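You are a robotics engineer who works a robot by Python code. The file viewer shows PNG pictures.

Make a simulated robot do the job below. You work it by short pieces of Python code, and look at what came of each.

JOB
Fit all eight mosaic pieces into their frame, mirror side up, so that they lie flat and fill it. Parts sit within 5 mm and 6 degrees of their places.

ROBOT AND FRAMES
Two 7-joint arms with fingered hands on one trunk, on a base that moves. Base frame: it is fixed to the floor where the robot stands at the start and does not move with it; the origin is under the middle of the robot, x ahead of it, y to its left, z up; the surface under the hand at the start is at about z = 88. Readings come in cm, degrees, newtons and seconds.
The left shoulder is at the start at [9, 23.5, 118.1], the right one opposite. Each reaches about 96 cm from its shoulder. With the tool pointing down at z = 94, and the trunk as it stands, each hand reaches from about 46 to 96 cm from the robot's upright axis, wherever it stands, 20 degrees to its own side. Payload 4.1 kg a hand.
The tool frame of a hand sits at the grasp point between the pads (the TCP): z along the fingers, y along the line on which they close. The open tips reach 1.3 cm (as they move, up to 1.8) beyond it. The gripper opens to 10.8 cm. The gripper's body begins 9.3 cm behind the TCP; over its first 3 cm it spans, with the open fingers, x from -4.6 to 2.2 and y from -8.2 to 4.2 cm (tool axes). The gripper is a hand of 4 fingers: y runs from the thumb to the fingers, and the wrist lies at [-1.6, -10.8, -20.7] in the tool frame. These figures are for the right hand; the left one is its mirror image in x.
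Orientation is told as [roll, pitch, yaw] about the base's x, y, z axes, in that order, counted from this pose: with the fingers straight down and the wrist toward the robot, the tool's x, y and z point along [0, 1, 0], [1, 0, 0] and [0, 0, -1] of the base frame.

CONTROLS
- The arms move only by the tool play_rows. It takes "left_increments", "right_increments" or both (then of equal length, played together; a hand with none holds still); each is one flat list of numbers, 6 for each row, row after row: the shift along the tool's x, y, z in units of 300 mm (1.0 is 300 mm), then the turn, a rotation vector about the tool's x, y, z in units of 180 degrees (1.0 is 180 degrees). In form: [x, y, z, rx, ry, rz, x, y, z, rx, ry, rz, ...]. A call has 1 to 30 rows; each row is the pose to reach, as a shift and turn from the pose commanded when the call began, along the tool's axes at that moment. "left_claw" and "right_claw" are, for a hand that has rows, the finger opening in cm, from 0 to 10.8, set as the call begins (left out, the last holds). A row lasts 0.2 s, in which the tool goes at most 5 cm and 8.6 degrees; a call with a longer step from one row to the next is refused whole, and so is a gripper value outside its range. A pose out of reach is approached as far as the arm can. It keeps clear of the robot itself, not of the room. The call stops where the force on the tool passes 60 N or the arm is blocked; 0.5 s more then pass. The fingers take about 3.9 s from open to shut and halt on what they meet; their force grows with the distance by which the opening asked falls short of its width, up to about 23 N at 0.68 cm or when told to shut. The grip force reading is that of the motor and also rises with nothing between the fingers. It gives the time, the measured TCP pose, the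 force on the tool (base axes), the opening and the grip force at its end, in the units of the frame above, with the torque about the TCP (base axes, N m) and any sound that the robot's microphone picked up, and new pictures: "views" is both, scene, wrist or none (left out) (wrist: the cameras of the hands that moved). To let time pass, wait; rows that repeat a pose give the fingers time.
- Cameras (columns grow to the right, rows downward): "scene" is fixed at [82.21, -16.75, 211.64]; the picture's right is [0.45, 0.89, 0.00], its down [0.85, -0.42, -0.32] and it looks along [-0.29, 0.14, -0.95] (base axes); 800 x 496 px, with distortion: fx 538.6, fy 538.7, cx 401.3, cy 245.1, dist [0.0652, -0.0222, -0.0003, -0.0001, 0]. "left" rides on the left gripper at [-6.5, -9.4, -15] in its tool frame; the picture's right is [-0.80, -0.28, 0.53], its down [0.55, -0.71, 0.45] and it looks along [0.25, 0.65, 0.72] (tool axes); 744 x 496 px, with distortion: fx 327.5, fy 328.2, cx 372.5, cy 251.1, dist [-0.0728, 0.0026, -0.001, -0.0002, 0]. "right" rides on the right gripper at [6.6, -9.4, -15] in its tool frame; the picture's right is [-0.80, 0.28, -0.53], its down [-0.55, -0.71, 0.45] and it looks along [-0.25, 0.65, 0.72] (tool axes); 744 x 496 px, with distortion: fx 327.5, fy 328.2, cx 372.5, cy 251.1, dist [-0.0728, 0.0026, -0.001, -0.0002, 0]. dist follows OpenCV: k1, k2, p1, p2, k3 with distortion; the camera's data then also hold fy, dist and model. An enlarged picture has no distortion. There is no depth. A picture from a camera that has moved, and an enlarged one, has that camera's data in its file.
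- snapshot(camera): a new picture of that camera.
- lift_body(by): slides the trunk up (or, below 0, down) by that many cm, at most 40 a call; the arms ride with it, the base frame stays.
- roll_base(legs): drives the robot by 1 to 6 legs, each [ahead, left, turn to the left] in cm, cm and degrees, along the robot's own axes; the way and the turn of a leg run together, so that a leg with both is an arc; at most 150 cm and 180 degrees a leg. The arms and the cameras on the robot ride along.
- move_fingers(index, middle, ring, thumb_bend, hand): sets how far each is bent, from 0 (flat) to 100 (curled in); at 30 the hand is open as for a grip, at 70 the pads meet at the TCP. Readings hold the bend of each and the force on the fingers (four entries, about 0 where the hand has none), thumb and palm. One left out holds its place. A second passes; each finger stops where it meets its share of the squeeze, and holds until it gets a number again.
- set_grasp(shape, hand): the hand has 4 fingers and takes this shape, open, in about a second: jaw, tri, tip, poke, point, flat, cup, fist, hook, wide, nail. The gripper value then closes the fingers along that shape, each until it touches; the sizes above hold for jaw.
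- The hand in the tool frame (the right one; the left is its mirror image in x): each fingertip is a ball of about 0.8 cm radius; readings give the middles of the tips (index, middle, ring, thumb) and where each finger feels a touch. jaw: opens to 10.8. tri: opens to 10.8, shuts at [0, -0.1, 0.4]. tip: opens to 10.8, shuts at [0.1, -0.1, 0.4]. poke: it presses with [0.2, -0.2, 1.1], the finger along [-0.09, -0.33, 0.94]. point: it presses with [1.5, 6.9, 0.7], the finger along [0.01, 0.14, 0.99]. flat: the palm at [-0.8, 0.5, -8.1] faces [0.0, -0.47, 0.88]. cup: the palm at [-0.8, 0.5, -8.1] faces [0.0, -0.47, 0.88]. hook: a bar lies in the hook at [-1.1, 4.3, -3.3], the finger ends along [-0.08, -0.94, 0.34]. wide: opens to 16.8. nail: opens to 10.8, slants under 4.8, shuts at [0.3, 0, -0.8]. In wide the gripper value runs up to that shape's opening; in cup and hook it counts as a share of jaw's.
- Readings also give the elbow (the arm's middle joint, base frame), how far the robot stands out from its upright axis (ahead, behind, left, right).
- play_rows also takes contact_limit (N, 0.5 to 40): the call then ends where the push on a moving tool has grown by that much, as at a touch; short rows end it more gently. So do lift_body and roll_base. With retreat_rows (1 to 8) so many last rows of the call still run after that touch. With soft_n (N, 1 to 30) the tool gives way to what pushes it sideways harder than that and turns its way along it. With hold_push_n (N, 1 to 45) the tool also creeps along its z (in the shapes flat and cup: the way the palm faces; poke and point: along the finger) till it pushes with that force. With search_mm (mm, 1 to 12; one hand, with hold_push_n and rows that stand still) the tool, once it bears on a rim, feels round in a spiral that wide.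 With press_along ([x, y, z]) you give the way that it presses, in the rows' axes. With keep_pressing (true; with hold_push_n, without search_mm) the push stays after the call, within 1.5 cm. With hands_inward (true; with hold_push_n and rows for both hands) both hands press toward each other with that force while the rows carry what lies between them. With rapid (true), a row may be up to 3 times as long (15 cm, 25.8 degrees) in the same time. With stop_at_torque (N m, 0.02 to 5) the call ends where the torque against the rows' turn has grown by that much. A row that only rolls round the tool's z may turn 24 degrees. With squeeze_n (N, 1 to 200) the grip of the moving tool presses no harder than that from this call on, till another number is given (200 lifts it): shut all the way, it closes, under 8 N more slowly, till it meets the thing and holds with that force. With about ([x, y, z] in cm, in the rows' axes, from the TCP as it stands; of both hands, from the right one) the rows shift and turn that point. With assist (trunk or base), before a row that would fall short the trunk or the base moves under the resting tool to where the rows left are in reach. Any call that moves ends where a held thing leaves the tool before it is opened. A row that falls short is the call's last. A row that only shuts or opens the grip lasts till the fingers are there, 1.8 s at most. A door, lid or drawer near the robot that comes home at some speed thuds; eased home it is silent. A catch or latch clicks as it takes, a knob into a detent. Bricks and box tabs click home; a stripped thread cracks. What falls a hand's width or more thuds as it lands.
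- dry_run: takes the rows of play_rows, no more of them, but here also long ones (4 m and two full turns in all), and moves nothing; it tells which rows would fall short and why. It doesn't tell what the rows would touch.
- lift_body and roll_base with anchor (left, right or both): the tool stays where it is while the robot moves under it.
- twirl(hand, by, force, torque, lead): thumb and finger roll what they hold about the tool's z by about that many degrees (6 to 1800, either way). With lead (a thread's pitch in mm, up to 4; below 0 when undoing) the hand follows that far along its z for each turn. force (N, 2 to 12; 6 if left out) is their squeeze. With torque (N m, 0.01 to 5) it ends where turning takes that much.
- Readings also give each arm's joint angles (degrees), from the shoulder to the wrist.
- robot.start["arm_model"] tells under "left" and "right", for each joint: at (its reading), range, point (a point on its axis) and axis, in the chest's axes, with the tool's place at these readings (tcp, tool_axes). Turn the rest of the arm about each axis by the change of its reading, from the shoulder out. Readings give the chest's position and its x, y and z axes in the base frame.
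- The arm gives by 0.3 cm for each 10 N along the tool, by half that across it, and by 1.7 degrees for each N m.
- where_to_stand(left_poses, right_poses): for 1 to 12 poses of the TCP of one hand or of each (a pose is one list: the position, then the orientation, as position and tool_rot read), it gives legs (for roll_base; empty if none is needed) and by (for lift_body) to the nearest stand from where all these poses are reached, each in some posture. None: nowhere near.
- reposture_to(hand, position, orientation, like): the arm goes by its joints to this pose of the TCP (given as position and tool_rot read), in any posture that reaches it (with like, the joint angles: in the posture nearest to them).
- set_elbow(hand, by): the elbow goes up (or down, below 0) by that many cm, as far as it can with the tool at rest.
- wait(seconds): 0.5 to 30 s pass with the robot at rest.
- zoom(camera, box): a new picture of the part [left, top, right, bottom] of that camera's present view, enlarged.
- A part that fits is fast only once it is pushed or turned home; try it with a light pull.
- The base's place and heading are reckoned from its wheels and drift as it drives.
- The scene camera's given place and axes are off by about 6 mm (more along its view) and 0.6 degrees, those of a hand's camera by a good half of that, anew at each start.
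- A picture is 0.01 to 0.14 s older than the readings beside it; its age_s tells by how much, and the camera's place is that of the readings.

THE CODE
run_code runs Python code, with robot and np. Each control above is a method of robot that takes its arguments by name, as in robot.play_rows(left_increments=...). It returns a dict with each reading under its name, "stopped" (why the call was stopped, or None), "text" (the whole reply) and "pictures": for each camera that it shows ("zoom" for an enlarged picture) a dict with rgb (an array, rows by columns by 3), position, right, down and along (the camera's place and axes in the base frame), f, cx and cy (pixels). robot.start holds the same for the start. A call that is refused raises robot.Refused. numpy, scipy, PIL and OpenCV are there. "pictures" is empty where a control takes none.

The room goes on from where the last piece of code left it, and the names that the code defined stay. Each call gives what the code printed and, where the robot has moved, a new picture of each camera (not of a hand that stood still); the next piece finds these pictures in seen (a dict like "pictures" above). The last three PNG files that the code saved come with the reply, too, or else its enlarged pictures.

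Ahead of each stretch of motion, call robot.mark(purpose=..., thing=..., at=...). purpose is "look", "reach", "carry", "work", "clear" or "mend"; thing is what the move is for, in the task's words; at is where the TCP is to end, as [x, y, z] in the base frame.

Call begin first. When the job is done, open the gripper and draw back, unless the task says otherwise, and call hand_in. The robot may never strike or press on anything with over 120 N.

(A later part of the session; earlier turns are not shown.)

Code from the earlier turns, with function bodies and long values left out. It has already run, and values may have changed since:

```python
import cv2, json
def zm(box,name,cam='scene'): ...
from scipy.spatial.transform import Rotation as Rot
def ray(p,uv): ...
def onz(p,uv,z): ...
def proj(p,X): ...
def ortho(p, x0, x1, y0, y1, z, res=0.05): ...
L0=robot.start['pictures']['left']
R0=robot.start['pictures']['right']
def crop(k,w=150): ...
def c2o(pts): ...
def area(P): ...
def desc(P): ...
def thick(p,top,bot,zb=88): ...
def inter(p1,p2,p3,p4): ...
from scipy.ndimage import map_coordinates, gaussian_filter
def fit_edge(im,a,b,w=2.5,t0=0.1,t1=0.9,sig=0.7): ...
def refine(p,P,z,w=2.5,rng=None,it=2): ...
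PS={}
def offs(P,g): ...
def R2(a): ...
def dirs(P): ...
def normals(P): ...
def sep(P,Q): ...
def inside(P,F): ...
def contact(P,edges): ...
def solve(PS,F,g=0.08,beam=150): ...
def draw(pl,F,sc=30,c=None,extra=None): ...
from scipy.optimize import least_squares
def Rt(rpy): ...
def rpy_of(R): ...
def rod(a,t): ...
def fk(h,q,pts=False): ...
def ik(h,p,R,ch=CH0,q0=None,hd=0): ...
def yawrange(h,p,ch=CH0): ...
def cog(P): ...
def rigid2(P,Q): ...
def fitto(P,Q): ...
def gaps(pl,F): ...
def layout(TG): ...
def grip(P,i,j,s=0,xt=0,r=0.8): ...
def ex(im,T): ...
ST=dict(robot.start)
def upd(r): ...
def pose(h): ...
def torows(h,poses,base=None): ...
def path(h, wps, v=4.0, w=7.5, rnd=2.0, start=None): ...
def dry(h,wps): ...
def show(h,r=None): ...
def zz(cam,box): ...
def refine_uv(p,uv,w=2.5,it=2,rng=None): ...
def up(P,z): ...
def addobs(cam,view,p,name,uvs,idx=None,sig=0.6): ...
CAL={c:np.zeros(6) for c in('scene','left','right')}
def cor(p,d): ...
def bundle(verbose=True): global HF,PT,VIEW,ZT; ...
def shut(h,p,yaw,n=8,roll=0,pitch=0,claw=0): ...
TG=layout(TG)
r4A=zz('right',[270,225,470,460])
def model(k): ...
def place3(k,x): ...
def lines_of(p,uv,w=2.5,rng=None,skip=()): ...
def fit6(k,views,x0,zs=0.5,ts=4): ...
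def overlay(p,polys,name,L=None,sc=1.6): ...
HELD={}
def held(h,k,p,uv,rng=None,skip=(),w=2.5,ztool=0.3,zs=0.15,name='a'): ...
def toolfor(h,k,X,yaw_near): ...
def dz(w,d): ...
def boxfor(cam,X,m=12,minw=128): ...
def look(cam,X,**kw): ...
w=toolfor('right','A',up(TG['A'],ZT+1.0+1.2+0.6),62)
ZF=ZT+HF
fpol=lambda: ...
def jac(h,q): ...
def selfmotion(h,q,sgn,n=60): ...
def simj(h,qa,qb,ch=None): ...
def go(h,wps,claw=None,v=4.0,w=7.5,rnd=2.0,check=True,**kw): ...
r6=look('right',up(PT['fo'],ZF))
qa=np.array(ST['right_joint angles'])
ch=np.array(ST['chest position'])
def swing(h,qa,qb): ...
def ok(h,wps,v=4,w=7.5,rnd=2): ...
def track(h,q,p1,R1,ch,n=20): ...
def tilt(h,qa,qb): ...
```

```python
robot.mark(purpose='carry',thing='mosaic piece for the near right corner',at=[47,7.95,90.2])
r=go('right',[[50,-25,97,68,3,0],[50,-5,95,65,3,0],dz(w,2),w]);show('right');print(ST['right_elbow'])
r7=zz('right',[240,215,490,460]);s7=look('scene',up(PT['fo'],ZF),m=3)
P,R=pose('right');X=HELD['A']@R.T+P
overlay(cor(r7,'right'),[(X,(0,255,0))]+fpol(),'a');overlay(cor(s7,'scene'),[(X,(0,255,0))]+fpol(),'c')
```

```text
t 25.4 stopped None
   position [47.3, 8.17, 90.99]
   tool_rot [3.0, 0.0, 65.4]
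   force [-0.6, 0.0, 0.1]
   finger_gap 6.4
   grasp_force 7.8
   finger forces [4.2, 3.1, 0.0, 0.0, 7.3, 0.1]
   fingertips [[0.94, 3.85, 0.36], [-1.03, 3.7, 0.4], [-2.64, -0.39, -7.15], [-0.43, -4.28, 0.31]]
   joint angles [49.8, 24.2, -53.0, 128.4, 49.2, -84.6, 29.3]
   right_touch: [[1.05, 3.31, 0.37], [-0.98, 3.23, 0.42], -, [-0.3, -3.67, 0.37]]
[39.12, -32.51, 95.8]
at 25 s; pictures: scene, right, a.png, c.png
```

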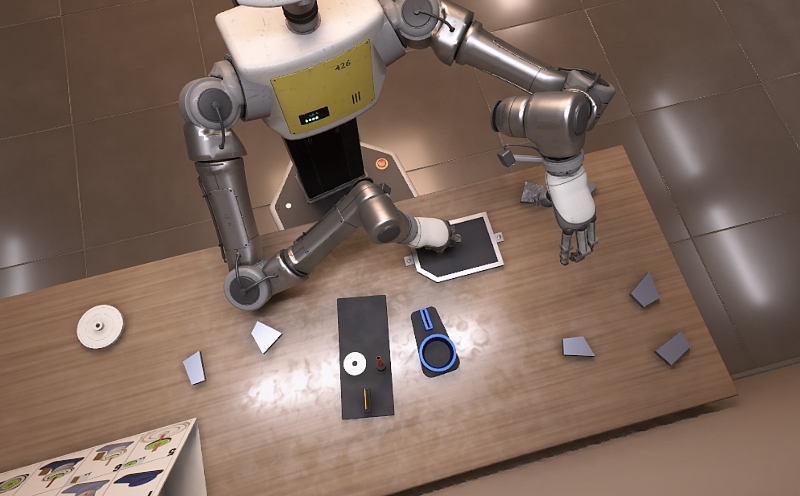

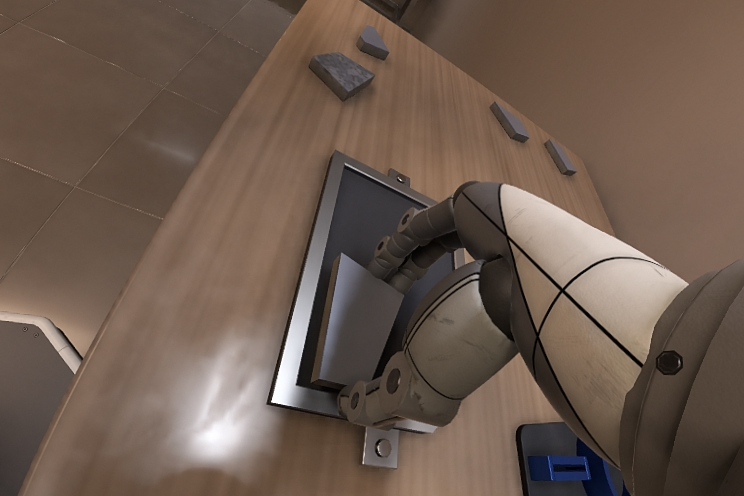

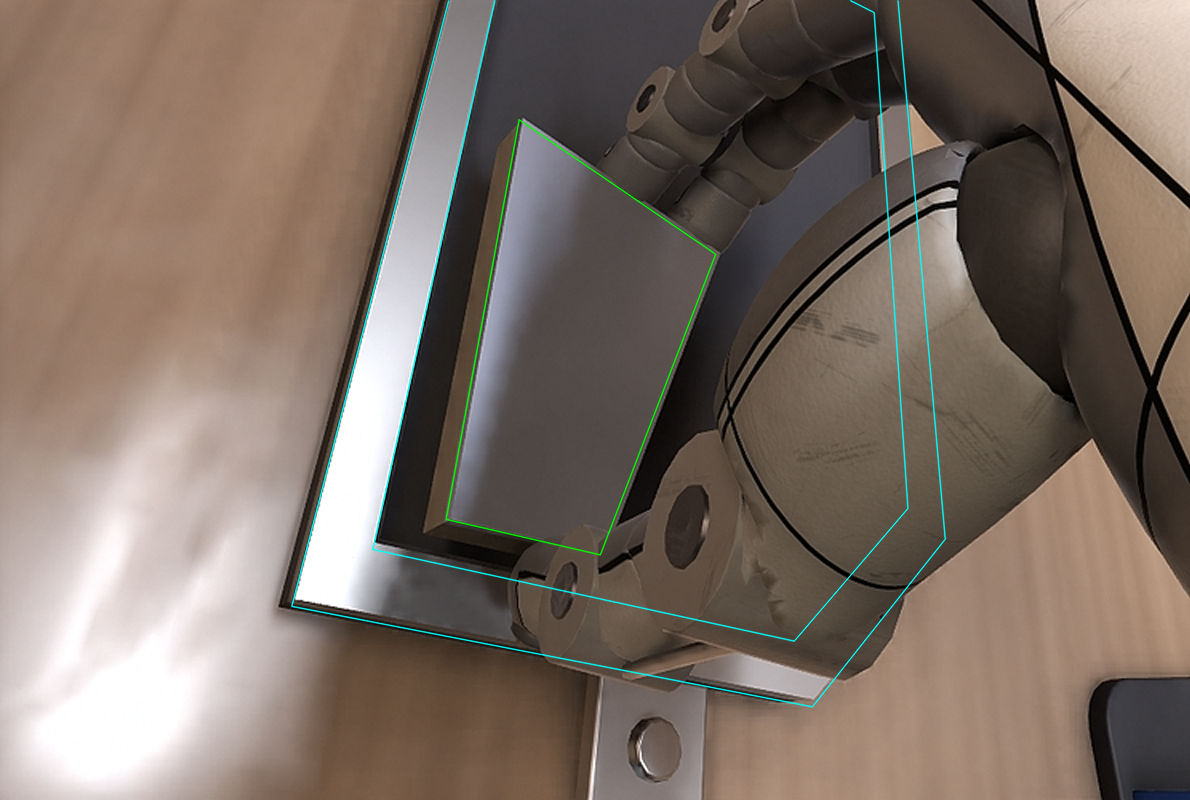

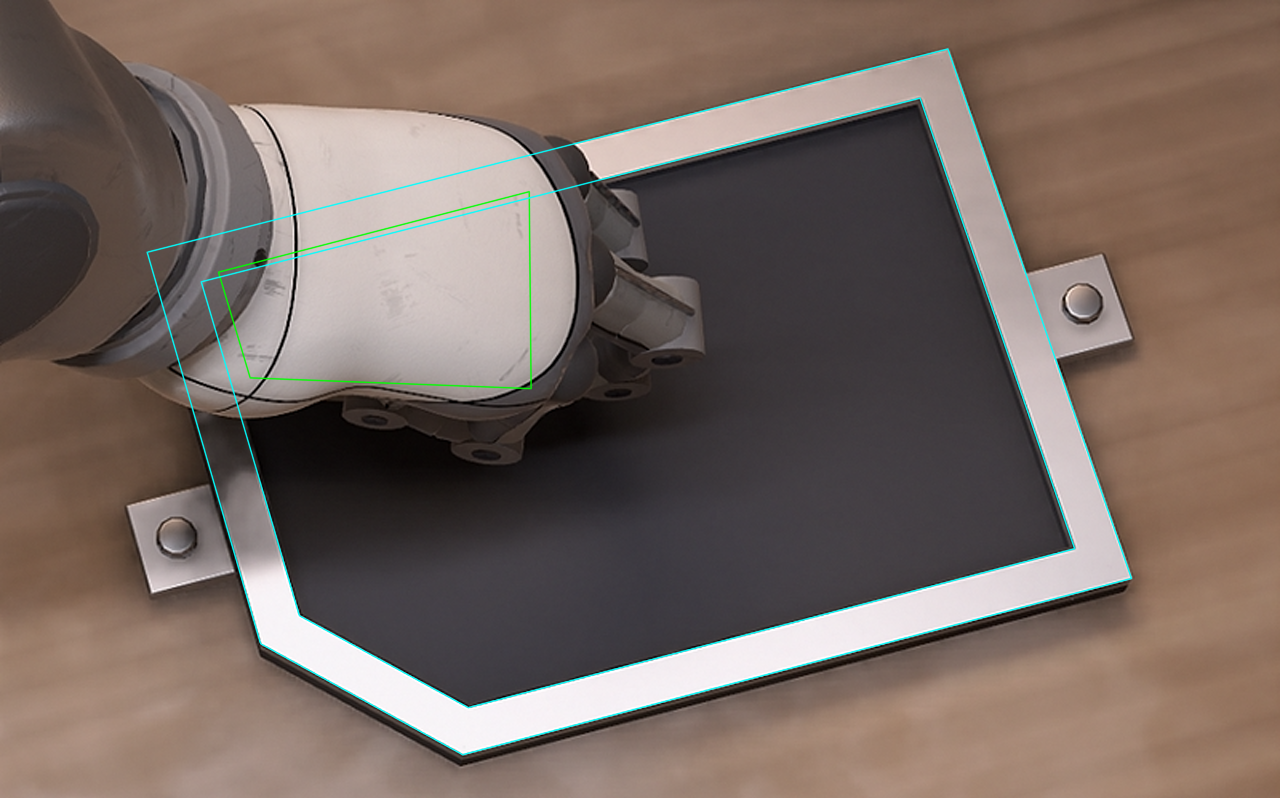

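```python
r=upd(robot.set_elbow(hand='right',by=10));show('right');print(ST['right_elbow'])
HM={'right':[(368,235),(405,200),(452,176),(510,178),(744,255),(744,496),(615,496),(555,410),(515,360),(468,398),(458,430),(392,448),(330,448),(330,392),(378,368),(398,330),(408,298),(362,275)]}
HM['left']=[(744-x,y-(22 if y<300 else 0)) for x,y in HM['right']]
FULL={'right':R0,'left':L0}
def handmask(h,p):
    F=dict(FULL[h]);F.update({k:p[k] for k in('position','right','down','along')});Q=np.array(HM[h],float)
    Q=np.vstack([np.linspace(Q[i],Q[(i+1)%len(Q)],6) for i in range(len(Q))])
    uv=proj(p,np.array(p['position'])+20*ray(F,Q));m=np.zeros(p['rgb'].shape[:2],np.uint8);cv2.fillPoly(m,[uv.round().astype(np.int32)],1);return m
def prism(X):
    n=np.cross(X[2]-X[0],X[1]-X[0]);return np.vstack([X,X+1.2*n/np.linalg.norm(n)])
def addhull(m,p,X,d=9):
    q=np.zeros_like(m);cv2.fillConvexPoly(q,cv2.convexHull(proj(p,X).round().astype(np.int32)),1);return m|cv2.dilate(q,np.ones((2*d+1,2*d+1),np.uint8))
def segs(p,X,mask,w,which=None,minlen=22):
    im=gaussian_filter(p['rgb'].astype(float),(0.6,0.6,0));H,W=mask.shape;uv=proj(p,X);n=len(X);out=[]
    for i in (range(n) if which is None else which):
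        a,b=uv[i],uv[(i+1)%n];L=np.linalg.norm(b-a);t=np.arange(7,L-7,2)/L
        if len(t)<5: continue
        q=(a+t[:,None]*(b-a)).round().astype(int);v=(q[:,0]>8)&(q[:,0]<W-8)&(q[:,1]>8)&(q[:,1]<H-8);v[v]=mask[q[v,1],q[v,0]]==0
        e=np.diff(np.r_[0,v.astype(int),0])
        for s0,s1 in zip(np.where(e==1)[0],np.where(e==-1)[0]-1):
            if (t[s1]-t[s0])*L<minlen: continue
            c,d=a+t[s0]*(b-a),a+t[s1]*(b-a)
            for ww in(w,2):c,d,sd=fit_edge(im,c,d,ww,0,1)
            if sd<0.45: out.append((i,c,d,sd))
    return out
def sres(p,X,S):
    uv=proj(p,X);n=len(X);r=[]
    for i,a,b,sd in S:
        d=uv[(i+1)%n]-uv[i];nn=np.array([-d[1],d[0]])/np.linalg.norm(d);r+=[(a-uv[i])@nn,(b-uv[i])@nn]
    return np.array(r)
def facing(p,P): return ((np.array(p['position'])[:2]-P[:,:2])*normals(P[:,:2])).sum(1)>0
PLACED={}
def camfit(h,pics,Xh=None,d0=None):
    d=CAL[h].copy() if d0 is None else d0.copy();ZF=ZT+HF;Xi,Xo=up(PT['fi'],ZF),up(PT['fo'],ZF)
    masks=[handmask(h,p) if Xh is None else addhull(handmask(h,p),cor(p,h),prism(Xh)) for p in pics]
    for w_ in(8,4,2.5):
        items=[]
        for p,m in zip(pics,masks):
            pc=cor(p,d);m2=m
            for X in PLACED.values(): m2=addhull(m2,pc,np.vstack([X,X-[0,0,0.6]]),4)
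            fi,fo=facing(pc,Xi),facing(pc,Xo)
            items+=[(p,Xi,segs(pc,Xi,m2,w_,np.where(fi)[0]),0.6),(p,Xo,segs(pc,Xo,m2,w_,np.where(~fo)[0]),0.6),(p,Xi,segs(pc,Xi,m2,w_,np.where(~fi)[0]),2),(p,Xo,segs(pc,Xo,m2,w_,np.where(fo)[0]),2)]
            items+=[(p,X,segs(pc,X,m,min(w_,5)),1.0) for X in PLACED.values()]
        f=lambda x:np.concatenate([sres(cor(p,x),X,S)/sg for p,X,S,sg in items]+[(x-CAL[h])/PRI])
        r=least_squares(f,d,loss='cauchy' if w_<8 else 'soft_l1',f_scale=2);d=r.x
    print('cam',(d-CAL[h]),'n',len(r.fun)-6,'res',np.concatenate([sres(cor(p,d),X,S) for p,X,S,sg in items]).round(1));return d
PRI=np.array([.15,.15,.15,.15,.15,.15])
def x_of(k,X):
    R=Rot.align_vectors(X-X.mean(0),model(k)-model(k).mean(0))[0].as_matrix();t=X.mean(0)-R@model(k).mean(0)
    ax=np.cross([0,0,1],R[:,2]);Rz=Rot.from_rotvec(ax).as_matrix().T@R;return np.r_[t,np.degrees(ax[:2]),np.degrees(np.arctan2(Rz[1,0],Rz[0,0]))]
def piecefit(k,views,X0,ws=(7,3),zs=0.15,ts=3):
    x0=x_of(k,X0);x=x0.copy()
    for w_ in ws:
        it=[(p,segs(p,place3(k,x),m,w_)) for p,m in views]
        f=lambda x:np.concatenate([sres(p,place3(k,x),S)/0.6 for p,S in it]+[[(x[2]-x0[2])/zs],(x[3:5]-x0[3:5])/ts,(x[:2]-x0[:2])/1.0])
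        r=least_squares(f,x,loss='soft_l1',f_scale=2);x=r.x
    print('piece',k,x,'sd',np.sqrt(np.diag(np.linalg.pinv(r.jac.T@r.jac))),'edges',[[int(s[0]) for s in S] for p,S in it],'res',(r.fun[:-5]*0.6).round(1));return place3(k,x)
def thumbmask(h,p):
    pc=cor(p,h);P,R=pose(h);t=np.array(ST[h+'_fingertips'][3]);m=np.zeros(p['rgb'].shape[:2],np.uint8);s=1 if h=='right' else -1
    for u in np.linspace(0,1,25):
        c=R@(t+(np.array([-0.9*s,-3.3,-6.5])-t)*u)+P;uv=proj(pc,c)[0];rad=(0.75+0.9*u**0.5)*p['f']/((c-pc['position'])@pc['along'])
        cv2.circle(m,tuple(map(int,uv)),int(rad),1,-1)
    return m
def reframe(X,pa,pb):
    Ma=np.array([pa['right'],pa['down'],pa['along']]);Mb=np.array([pb['right'],pb['down'],pb['along']])
    return (X-pa['position'])@np.linalg.inv(Ma)@Mb+pb['position']
def measure(h,k):
    global LAST
    P,R=pose(h);X=HELD[k]@R.T+P
    p1=look(h,prism(X),m=28);p2=look(h,up(PT['fo'],ZT+HF),m=6)
    X=piecefit(k,[(cor(p1,h),thumbmask(h,p1))],X);d=camfit(h,[p1,p2],X);X2=reframe(X,cor(p1,h),cor(p1,d))
    pol=[(X2,(0,255,0))]+fpol()+[(v,(255,0,255)) for v in PLACED.values()]
    overlay(cor(p1,d),pol,'a');overlay(cor(p2,d),pol,'b');LAST=(p1,p2,d)
    pl={kk:v[:,:2] for kk,v in PLACED.items()};pl[k]=X2[:,:2]
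    print('x',x_of(k,X2),'target',x_of(k,up(TG[k],0))[[0,1,5]]);print({kk:v.round(2).tolist() for kk,v in gaps(pl,PT['fi']).items() if k in kk});return X2
for k in 'ABCFGH':PS[k]=PT[k]
FR=PT['fi'];TG=layout(TG)
X2=measure('right','A')
```

```text
t 26.4 stopped None
   position [47.31, 8.14, 90.99]
   tool_rot [2.7, 0.1, 65.4]
   force [-0.1, 0.0, -0.4]
   finger_gap 6.4
   grasp_force 7.6
   finger forces [4.2, 3.1, 0.1, 0.0, 7.4, 0.0]
   fingertips [[0.94, 3.85, 0.36], [-1.03, 3.7, 0.4], [-2.64, -0.39, -7.15], [-0.43, -4.28, 0.31]]
   joint angles [63.1, 34.4, -67.7, 129.3, 51.8, -68.6, 40.6]
   right_touch: [[0.96, 3.39, 0.39], [-0.92, 3.21, 0.41], -, [-0.34, -3.79, 0.31]]
[42.92, -36.36, 105.49]
gaps [0.143, 0.165] rms 0.022
piece A [ 46.46   8.68  90.81  -0.07  -0.48 -27.97] sd [0.03 0.02 0.06 0.42 0.43 0.17] edges [[0, 1, 2, 3]] res [ 0.  -0.   0.1  0.  -0.   0.1  0.   0. ]
cam [ 0.07  0.11 -0.06 -0.03 -0.02 -0.06] n 16 res [-0.1  0.1  0.   0.  -0.5 -1.  -0.3 -0.6 -0.1  0.2  0.2  0.1 -2.2 -2.6  0.  -0.4]
x [ 46.51   8.54  90.83  -0.13  -0.49 -27.94] target [ 46.04   8.69 -28.13]
{('A', 3, 'fr'): [0.64, 0.66], ('A', 0, 'fr'): [0.1, 0.11]}
at 26 s; pictures: scene, a.png, b.png
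```

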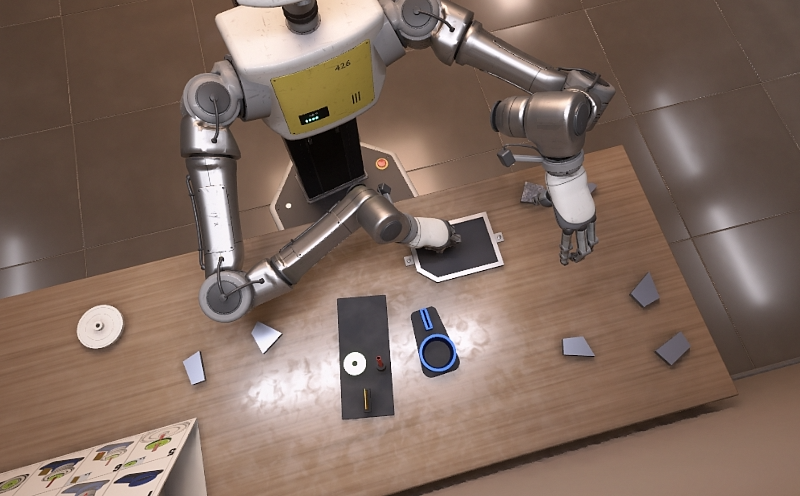

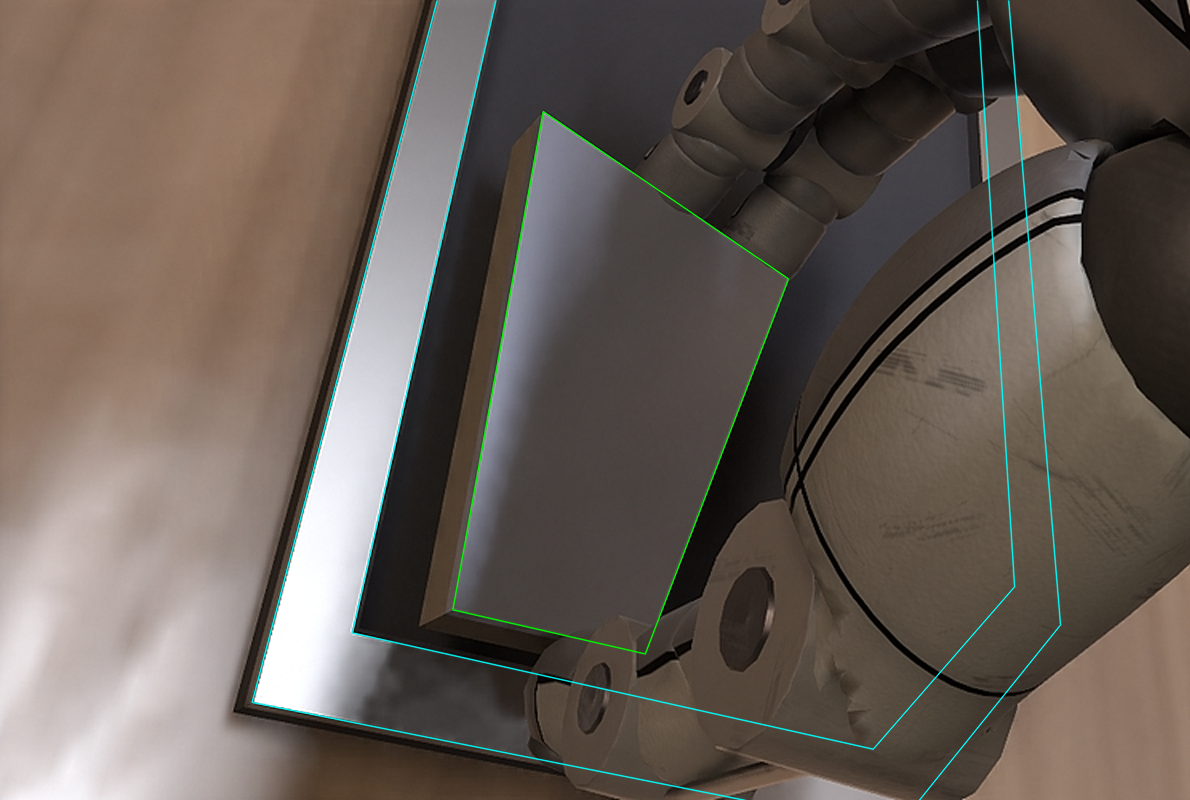

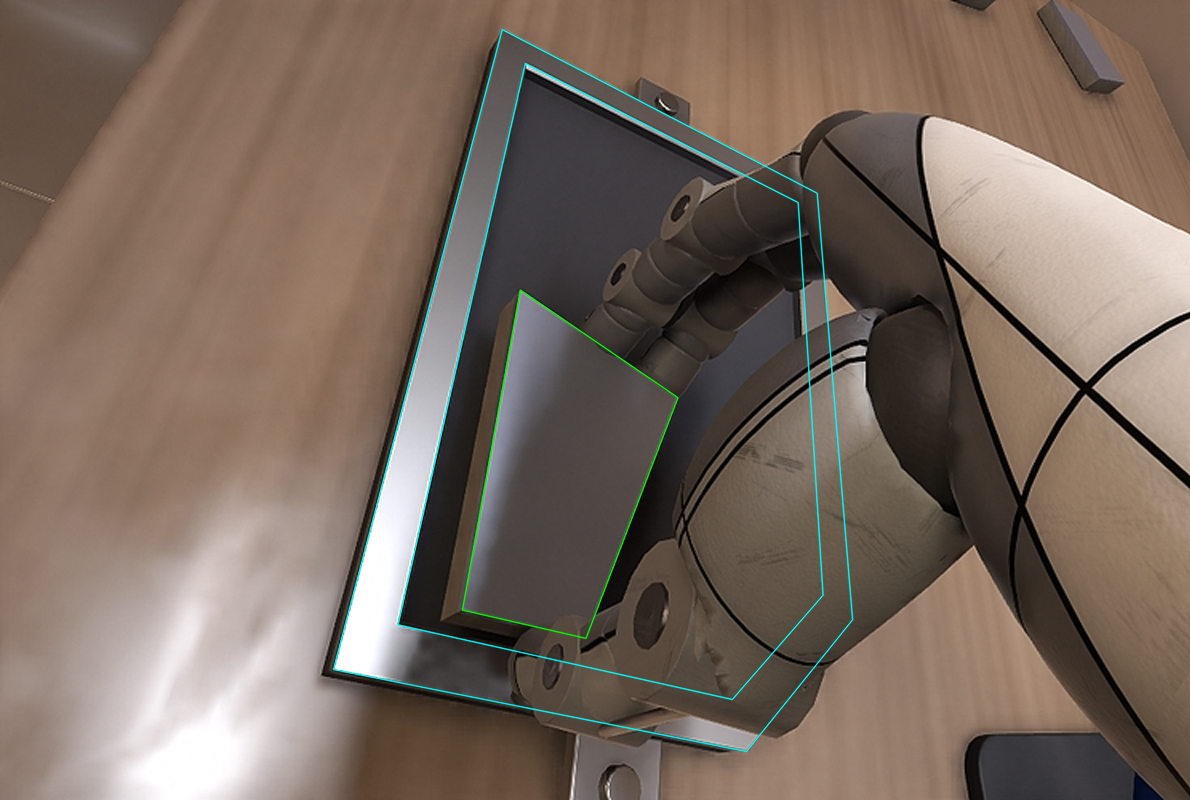

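```python
def nudge(h,Xn,Xts,n=3,**kw):
    P,R=pose(h);ps=[];prev=(P,R)
    if not isinstance(Xts,list): Xts=[Xts];n=[n]
    for Xt,m in zip(Xts,n):
        D=Rot.align_vectors(Xt-Xt.mean(0),Xn-Xn.mean(0))[0].as_matrix();P1=D@(P-Xn.mean(0))+Xt.mean(0);R1=D@R
        rv=Rot.from_matrix(R1@prev[1].T).as_rotvec()
        for t in np.arange(1,m+1)/m: ps.append((prev[0]+(P1-prev[0])*t,Rot.from_rotvec(rv*t).as_matrix()@prev[1]))
        prev=(P1,R1)
    return upd(robot.play_rows(**{h+'_increments':torows(h,ps)},**kw))
def target(k,want):
    base=fitto(PS[k],TG[k]);c=cog(base);mk=lambda x:(base-c)@R2(x[2]).T+c+x[:2]
    def f(x):
        pl={kk:v[:,:2] for kk,v in PLACED.items()};pl[k]=mk(x);r=[]
        for kk,v in gaps(pl,PT['fi']).items():
            if k in kk: r+=list(v-(want if np.isscalar(want) else want.get(kk[0] if kk[2]==k else kk[2],0.14)))
        return np.r_[r,x*[0.05,0.05,0.005]]
    r=least_squares(f,np.zeros(3));print('target shift',r.x,'res',r.fun[:-3]);return mk(r.x)
pc=cor(r6,'right');print('depth',[ (d,proj(pc,[*PT['fi'][3],ZT+HF-d])[0]*1.6) for d in(0,0.5,0.6,0.7)])
TA=target('A',0.12)
r=nudge('right',X2,up(TA,ZT+HF+1.2+0.15),3);show('right')
X2=measure('right','A')
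```

```text
depth [(0, array([520.05, 116.2 ])), (0.5, array([511.7 , 130.12])), (0.6, array([510.05, 132.88])), (0.7, array([508.4 , 135.63]))]
target shift [-0.05 -0.04  0.  ] res [ 0. -0. -0.  0.]
t 27.3 stopped None
   position [46.63, 8.2, 90.55]
   tool_rot [3.4, 0.2, 65.3]
   force [-0.2, 0.6, -0.9]
   finger_gap 6.4
   grasp_force 8.1
   finger forces [4.2, 3.0, 0.0, 0.0, 7.5, 0.0]
   fingertips [[0.94, 3.85, 0.36], [-1.03, 3.7, 0.4], [-2.64, -0.39, -7.15], [-0.43, -4.28, 0.31]]
   joint angles [62.3, 34.1, -68.0, 129.5, 51.2, -68.6, 41.1]
   right_touch: [[1.0, 3.27, 0.34], [-0.87, 3.2, 0.43], -, [-0.3, -3.69, 0.24]]
piece A [ 45.78   8.66  90.42  -0.62   0.15 -28.22] sd [0.03 0.02 0.06 0.42 0.44 0.17] edges [[0, 1, 2, 3]] res [ 0.1 -0.2  0.1  0.1 -0.1  0.1  0.1  0. ]
cam [-0.01 -0.03 -0.06  0.02  0.    0.02] n 16 res [ 0.   0.   0.1  0.1 -0.4 -0.6 -0.1 -0.2 -0.1  0.2 -0.2 -0.1  0.  -0.1  0.1 -0.1]
x [ 45.74   8.66  90.47  -0.59   0.15 -28.23] target [ 46.04   8.69 -28.13]
{('A', 3, 'fr'): [-0.12, -0.13], ('A', 0, 'fr'): [0.08, 0.07]}
at 27 s; pictures: scene, right, a.png, b.png
```

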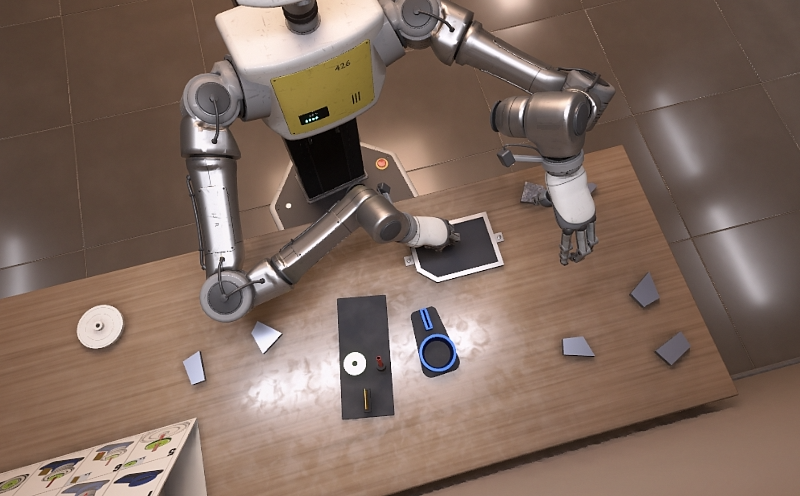

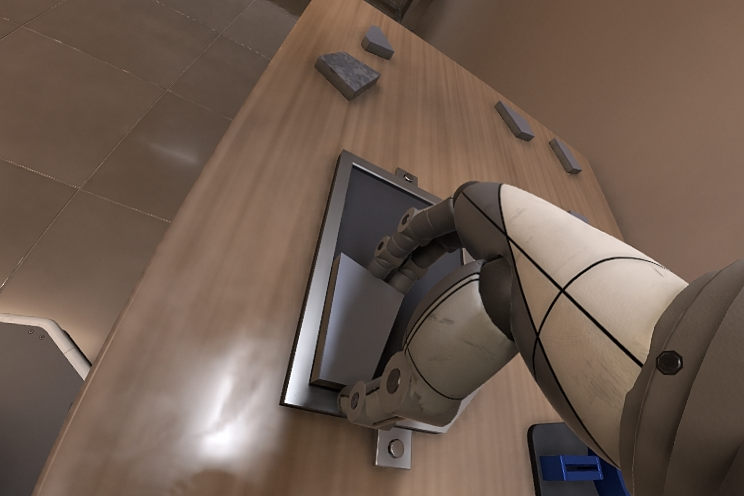

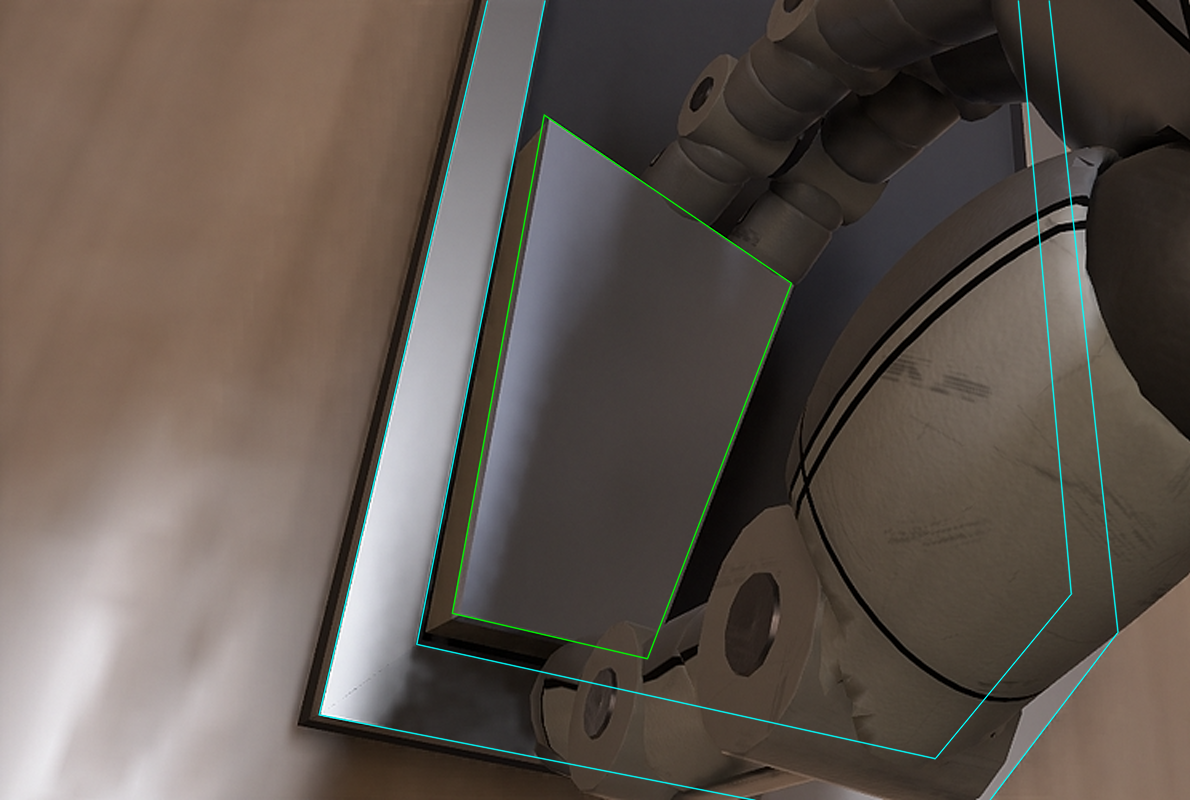

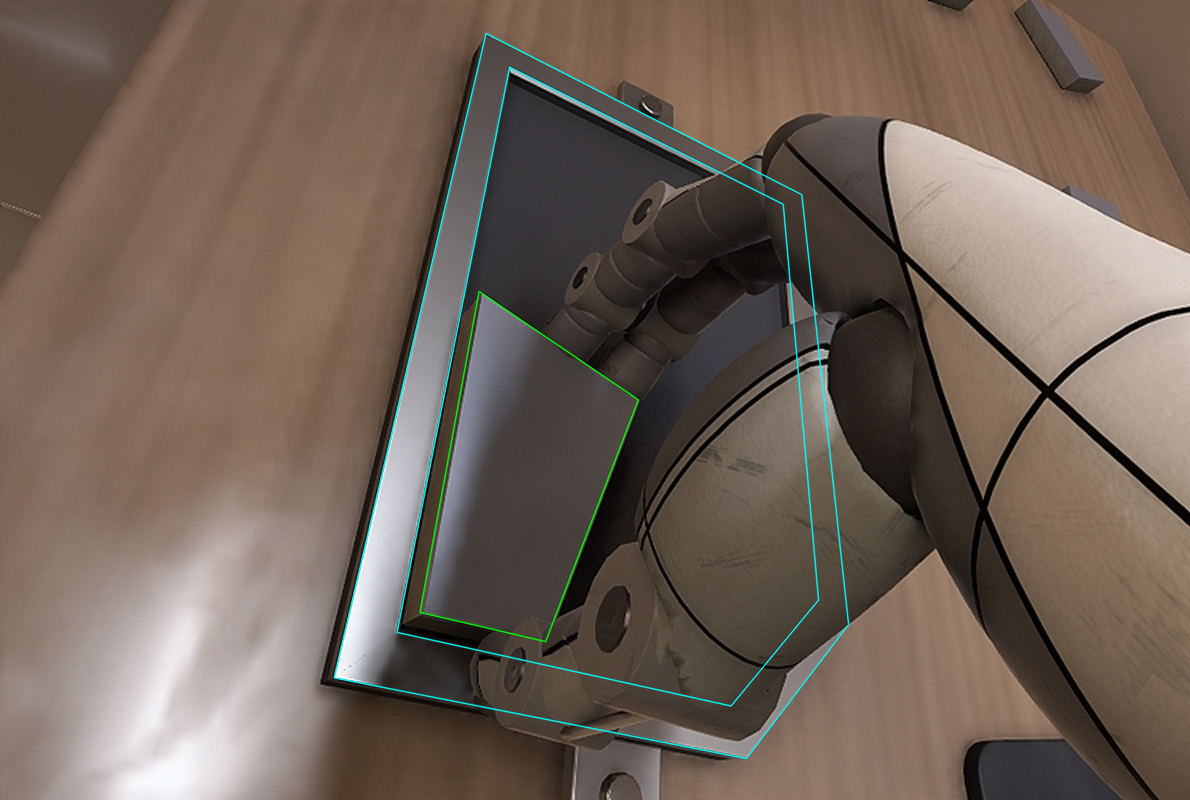

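```python
HC={}
def tocam(p,X): return (X-p['position'])@np.linalg.inv(np.array([p['right'],p['down'],p['along']]))
def fromcam(p,C): return C@np.array([p['right'],p['down'],p['along']])+p['position']
HC['A']=tocam(cor(r4A,'right'),HELD['A']@Rt([-0.1,0.3,90.2]).T+[34.42,-50.34,93.56])
def measure(h,k,ws=(2.5,2)):
    global LAST
    P,R=pose(h);X=HELD[k]@R.T+P
    p1=look(h,prism(X),m=28);p2=look(h,up(PT['fo'],ZT+HF),m=6);pc=cor(p1,h);X0=fromcam(pc,HC[k])
    X=piecefit(k,[(pc,thumbmask(h,p1))],X0,ws=ws,zs=0.06,ts=1);print('slip',np.abs(X-X0).max(0));d=camfit(h,[p1,p2],X);X2=reframe(X,pc,cor(p1,d))
    pol=[(X2,(0,255,0))]+fpol()+[(v,(255,0,255)) for v in PLACED.values()]
    overlay(cor(p1,d),pol,'a');overlay(cor(p2,d),pol,'b');LAST=(p1,p2,d)
    pl={kk:v[:,:2] for kk,v in PLACED.items()};pl[k]=X2[:,:2]
    print('x',x_of(k,X2),'target',x_of(k,up(TG[k],0))[[0,1,5]]);print({kk:v.round(2).tolist() for kk,v in gaps(pl,PT['fi']).items() if k in kk});return X2
X2=measure('right','A')
```

```text
piece A [ 45.91   8.67  90.31  -0.1    0.36 -28.06] sd [0.02 0.02 0.05 0.34 0.37 0.16] edges [[0, 1, 2, 3]] res [ 0.  -0.1 -0.1 -0.   0.  -0.1 -0.1 -0.1]
slip [0.04 0.04 0.04]
cam [-0.01 -0.03 -0.06  0.02  0.    0.02] n 16 res [-0.   0.   0.2  0.1 -0.4 -0.6 -0.1 -0.2 -0.1  0.2 -0.2 -0.1 -0.  -0.1  0.  -0.2]
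x [ 45.87   8.67  90.36  -0.07   0.36 -28.07] target [ 46.04   8.69 -28.13]
{('A', 3, 'fr'): [-0.0, 0.01], ('A', 0, 'fr'): [0.11, 0.11]}
at 27 s; pictures: a.png, b.png
```

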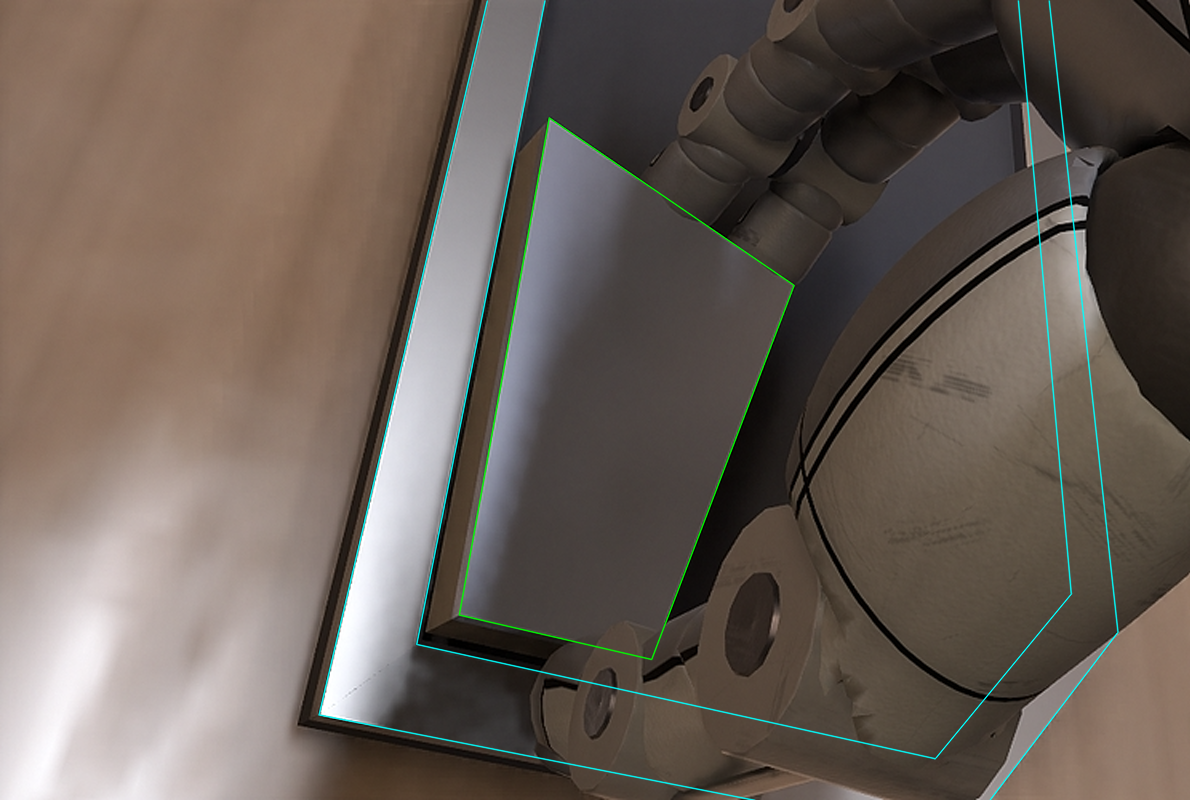

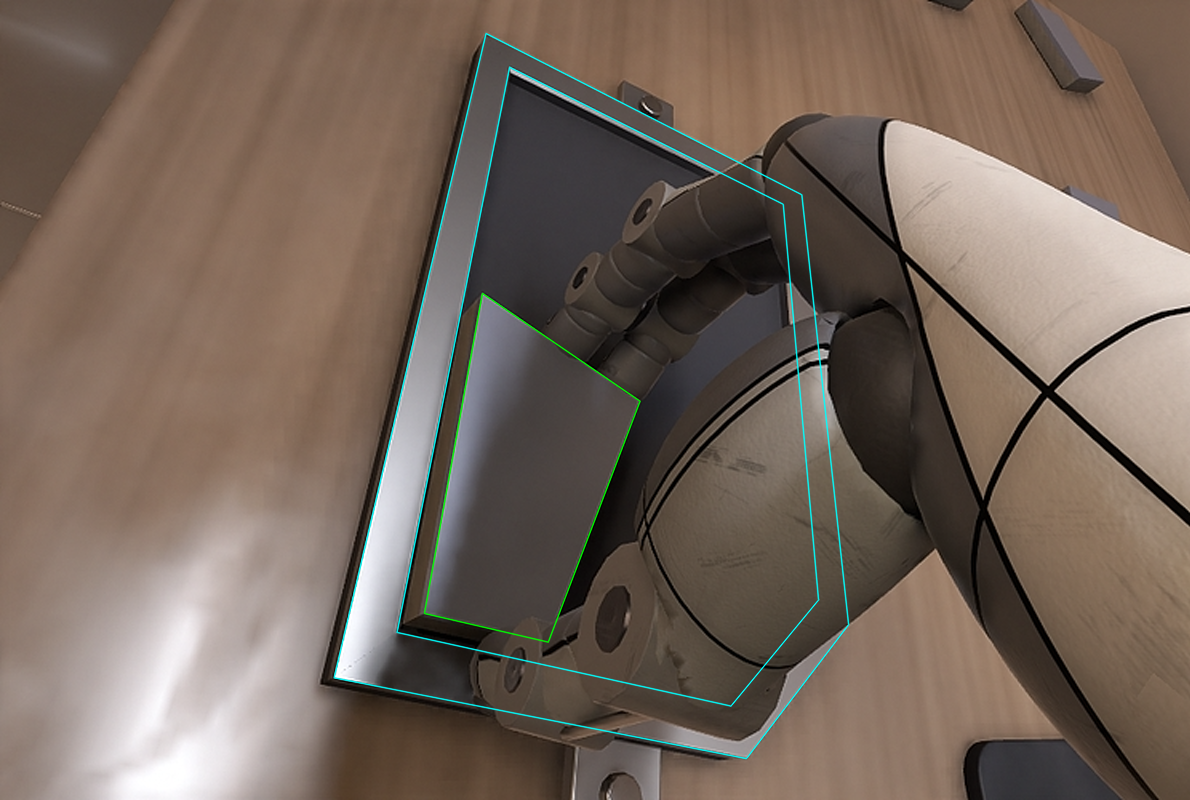

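```python
ZF=ZT+HF
r=nudge('right',X2,[up(TA,ZF+1.2+0.15),up(TA,ZF+1.2-0.3)],[1,3],contact_limit=3);show('right')
X2=measure('right','A')
```

```text
t 28.6 stopped stopped in row 4 (right hand): the force on the tool changed by as much as was asked; the commanded pose now lies on the row's line, as far along as the tool got
   position [46.72, 8.25, 90.34]
   tool_rot [3.4, 0.3, 65.3]
   force [0.1, 1.0, -0.7]
   finger_gap 6.4
   grasp_force 8.2
   finger forces [4.3, 3.1, 0.0, 0.1, 7.7, 0.0]
   fingertips [[0.94, 3.85, 0.36], [-1.03, 3.7, 0.4], [-2.64, -0.39, -7.15], [-0.43, -4.28, 0.31]]
   joint angles [62.1, 34.0, -68.2, 129.3, 51.0, -68.3, 40.8]
   right_touch: [[1.0, 3.28, 0.39], [-0.92, 3.26, 0.38], -, [-0.35, -3.73, 0.23]]
piece A [ 45.95   8.72  90.06  -0.05   0.25 -28.06] sd [0.02 0.02 0.05 0.34 0.37 0.16] edges [[0, 1, 2, 3]] res [ 0.1 -0.1 -0.1 -0.   0.  -0.1 -0.1 -0. ]
slip [0.04 0.03 0.04]
cam [ 0.04  0.06 -0.03 -0.03 -0.01 -0.02] n 20 res [-0.   0.1  0.1  0.1 -0.4 -0.3  0.1 -0.1 -0.2  0.2 -0.1 -0.2  0.3  0.1 -2.2 -2.7 -0.1  0.  -0.  -0.2]
x [ 45.98   8.64  90.06  -0.08   0.25 -28.06] target [ 46.04   8.69 -28.13]
{('A', 3, 'fr'): [0.11, 0.11], ('A', 0, 'fr'): [0.1, 0.11]}
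at 29 s; pictures: scene, a.png, b.png
```

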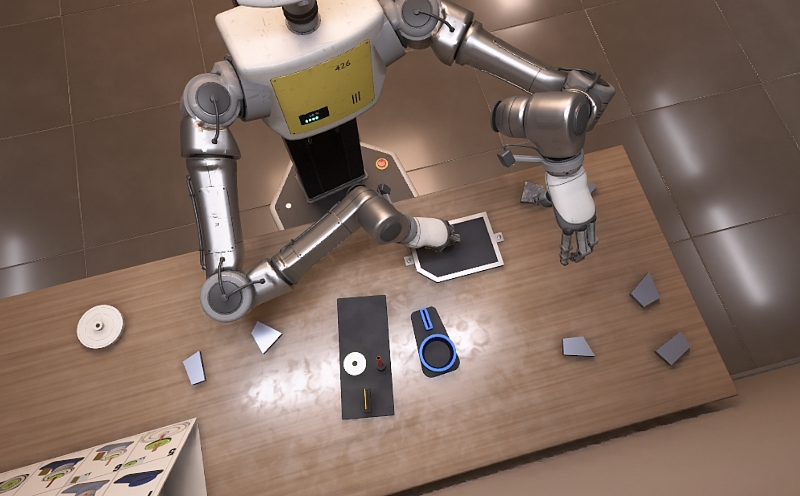

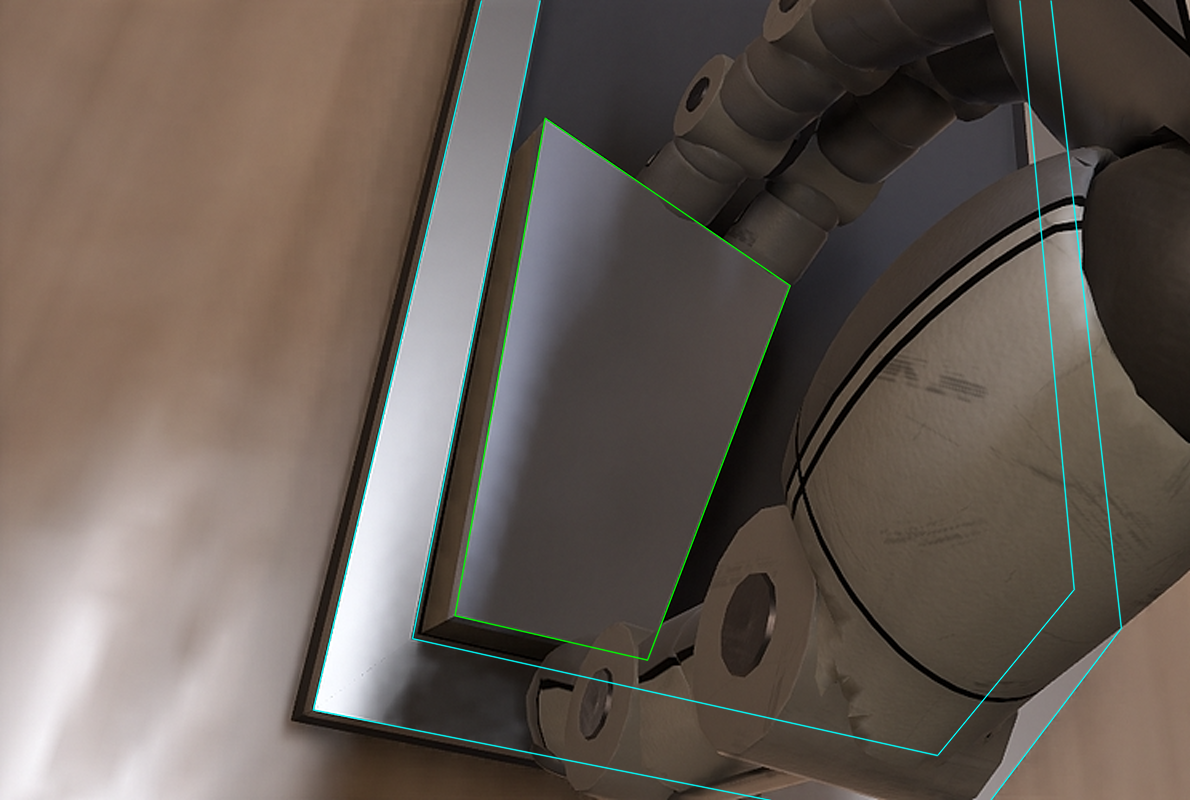

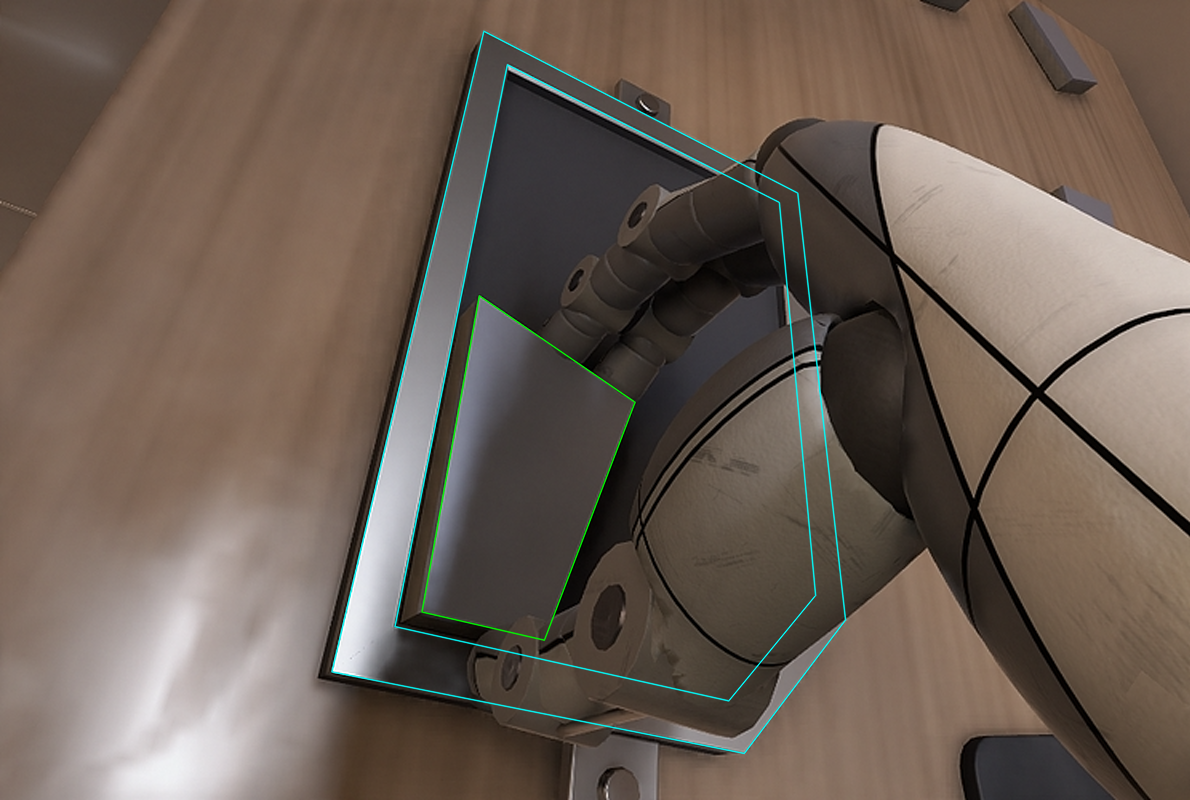

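```python
print(r['text'][r['text'].find('right_position'):])
a=zz('right',[280,355,404,437]);b=zz('right',[280,240,404,322])
d=LAST[2];Xb=prism(X2)[4:]
overlay(cor(a,d),[(Xb,(255,0,0))],'a');overlay(cor(b,d),[(Xb,(255,0,0))],'b')
```

```text
right_position: [46.72, 8.25, 90.34]
right_tool_rot: [3.4, 0.3, 65.3]
right_force: [0.1, 1.0, -0.7]
right_torque: [0.01, 0.0, 0.02]
right_finger_gap: 6.4
right_grasp_force: 8.2
right_shape: tri
right_bend: [48.0, 48.0, 100.0, 45.0]
right_finger forces: [4.3, 3.1, 0.0, 0.1, 7.7, 0.0]
right_fingertips: [[0.94, 3.85, 0.36], [-1.03, 3.7, 0.4], [-2.64, -0.39, -7.15], [-0.43, -4.28, 0.31]]
right_touch: [[1.0, 3.28, 0.39], [-0.92, 3.26, 0.38], -, [-0.35, -3.73, 0.23]]
right_joint angles: [62.1, 34.0, -68.2, 129.3, 51.0, -68.3, 40.8]
right_elbow: [42.34, -36.37, 104.4]
right joints allow a turn about the tool's z of: [120.0, -220.0]
trunk travel left (down, up): [-67.3, 26.7]
robot x, y, heading: [0.3, -0.09, -0.2]
stands out: [71.6, 28.9, 53.6, 42.9]
chest position: [0.57, 0.12, 116.71]
chest axes: [[1.0, 0.0, -0.0044], [0.0, 1.0, -0.0007], [0.0044, 0.0007, 1.0]]
stopped in row 4 (right hand): the force on the tool changed by as much as was asked; the commanded pose now lies on the row's line, as far along as the tool got
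at 29 s; pictures: a.png, b.png
```

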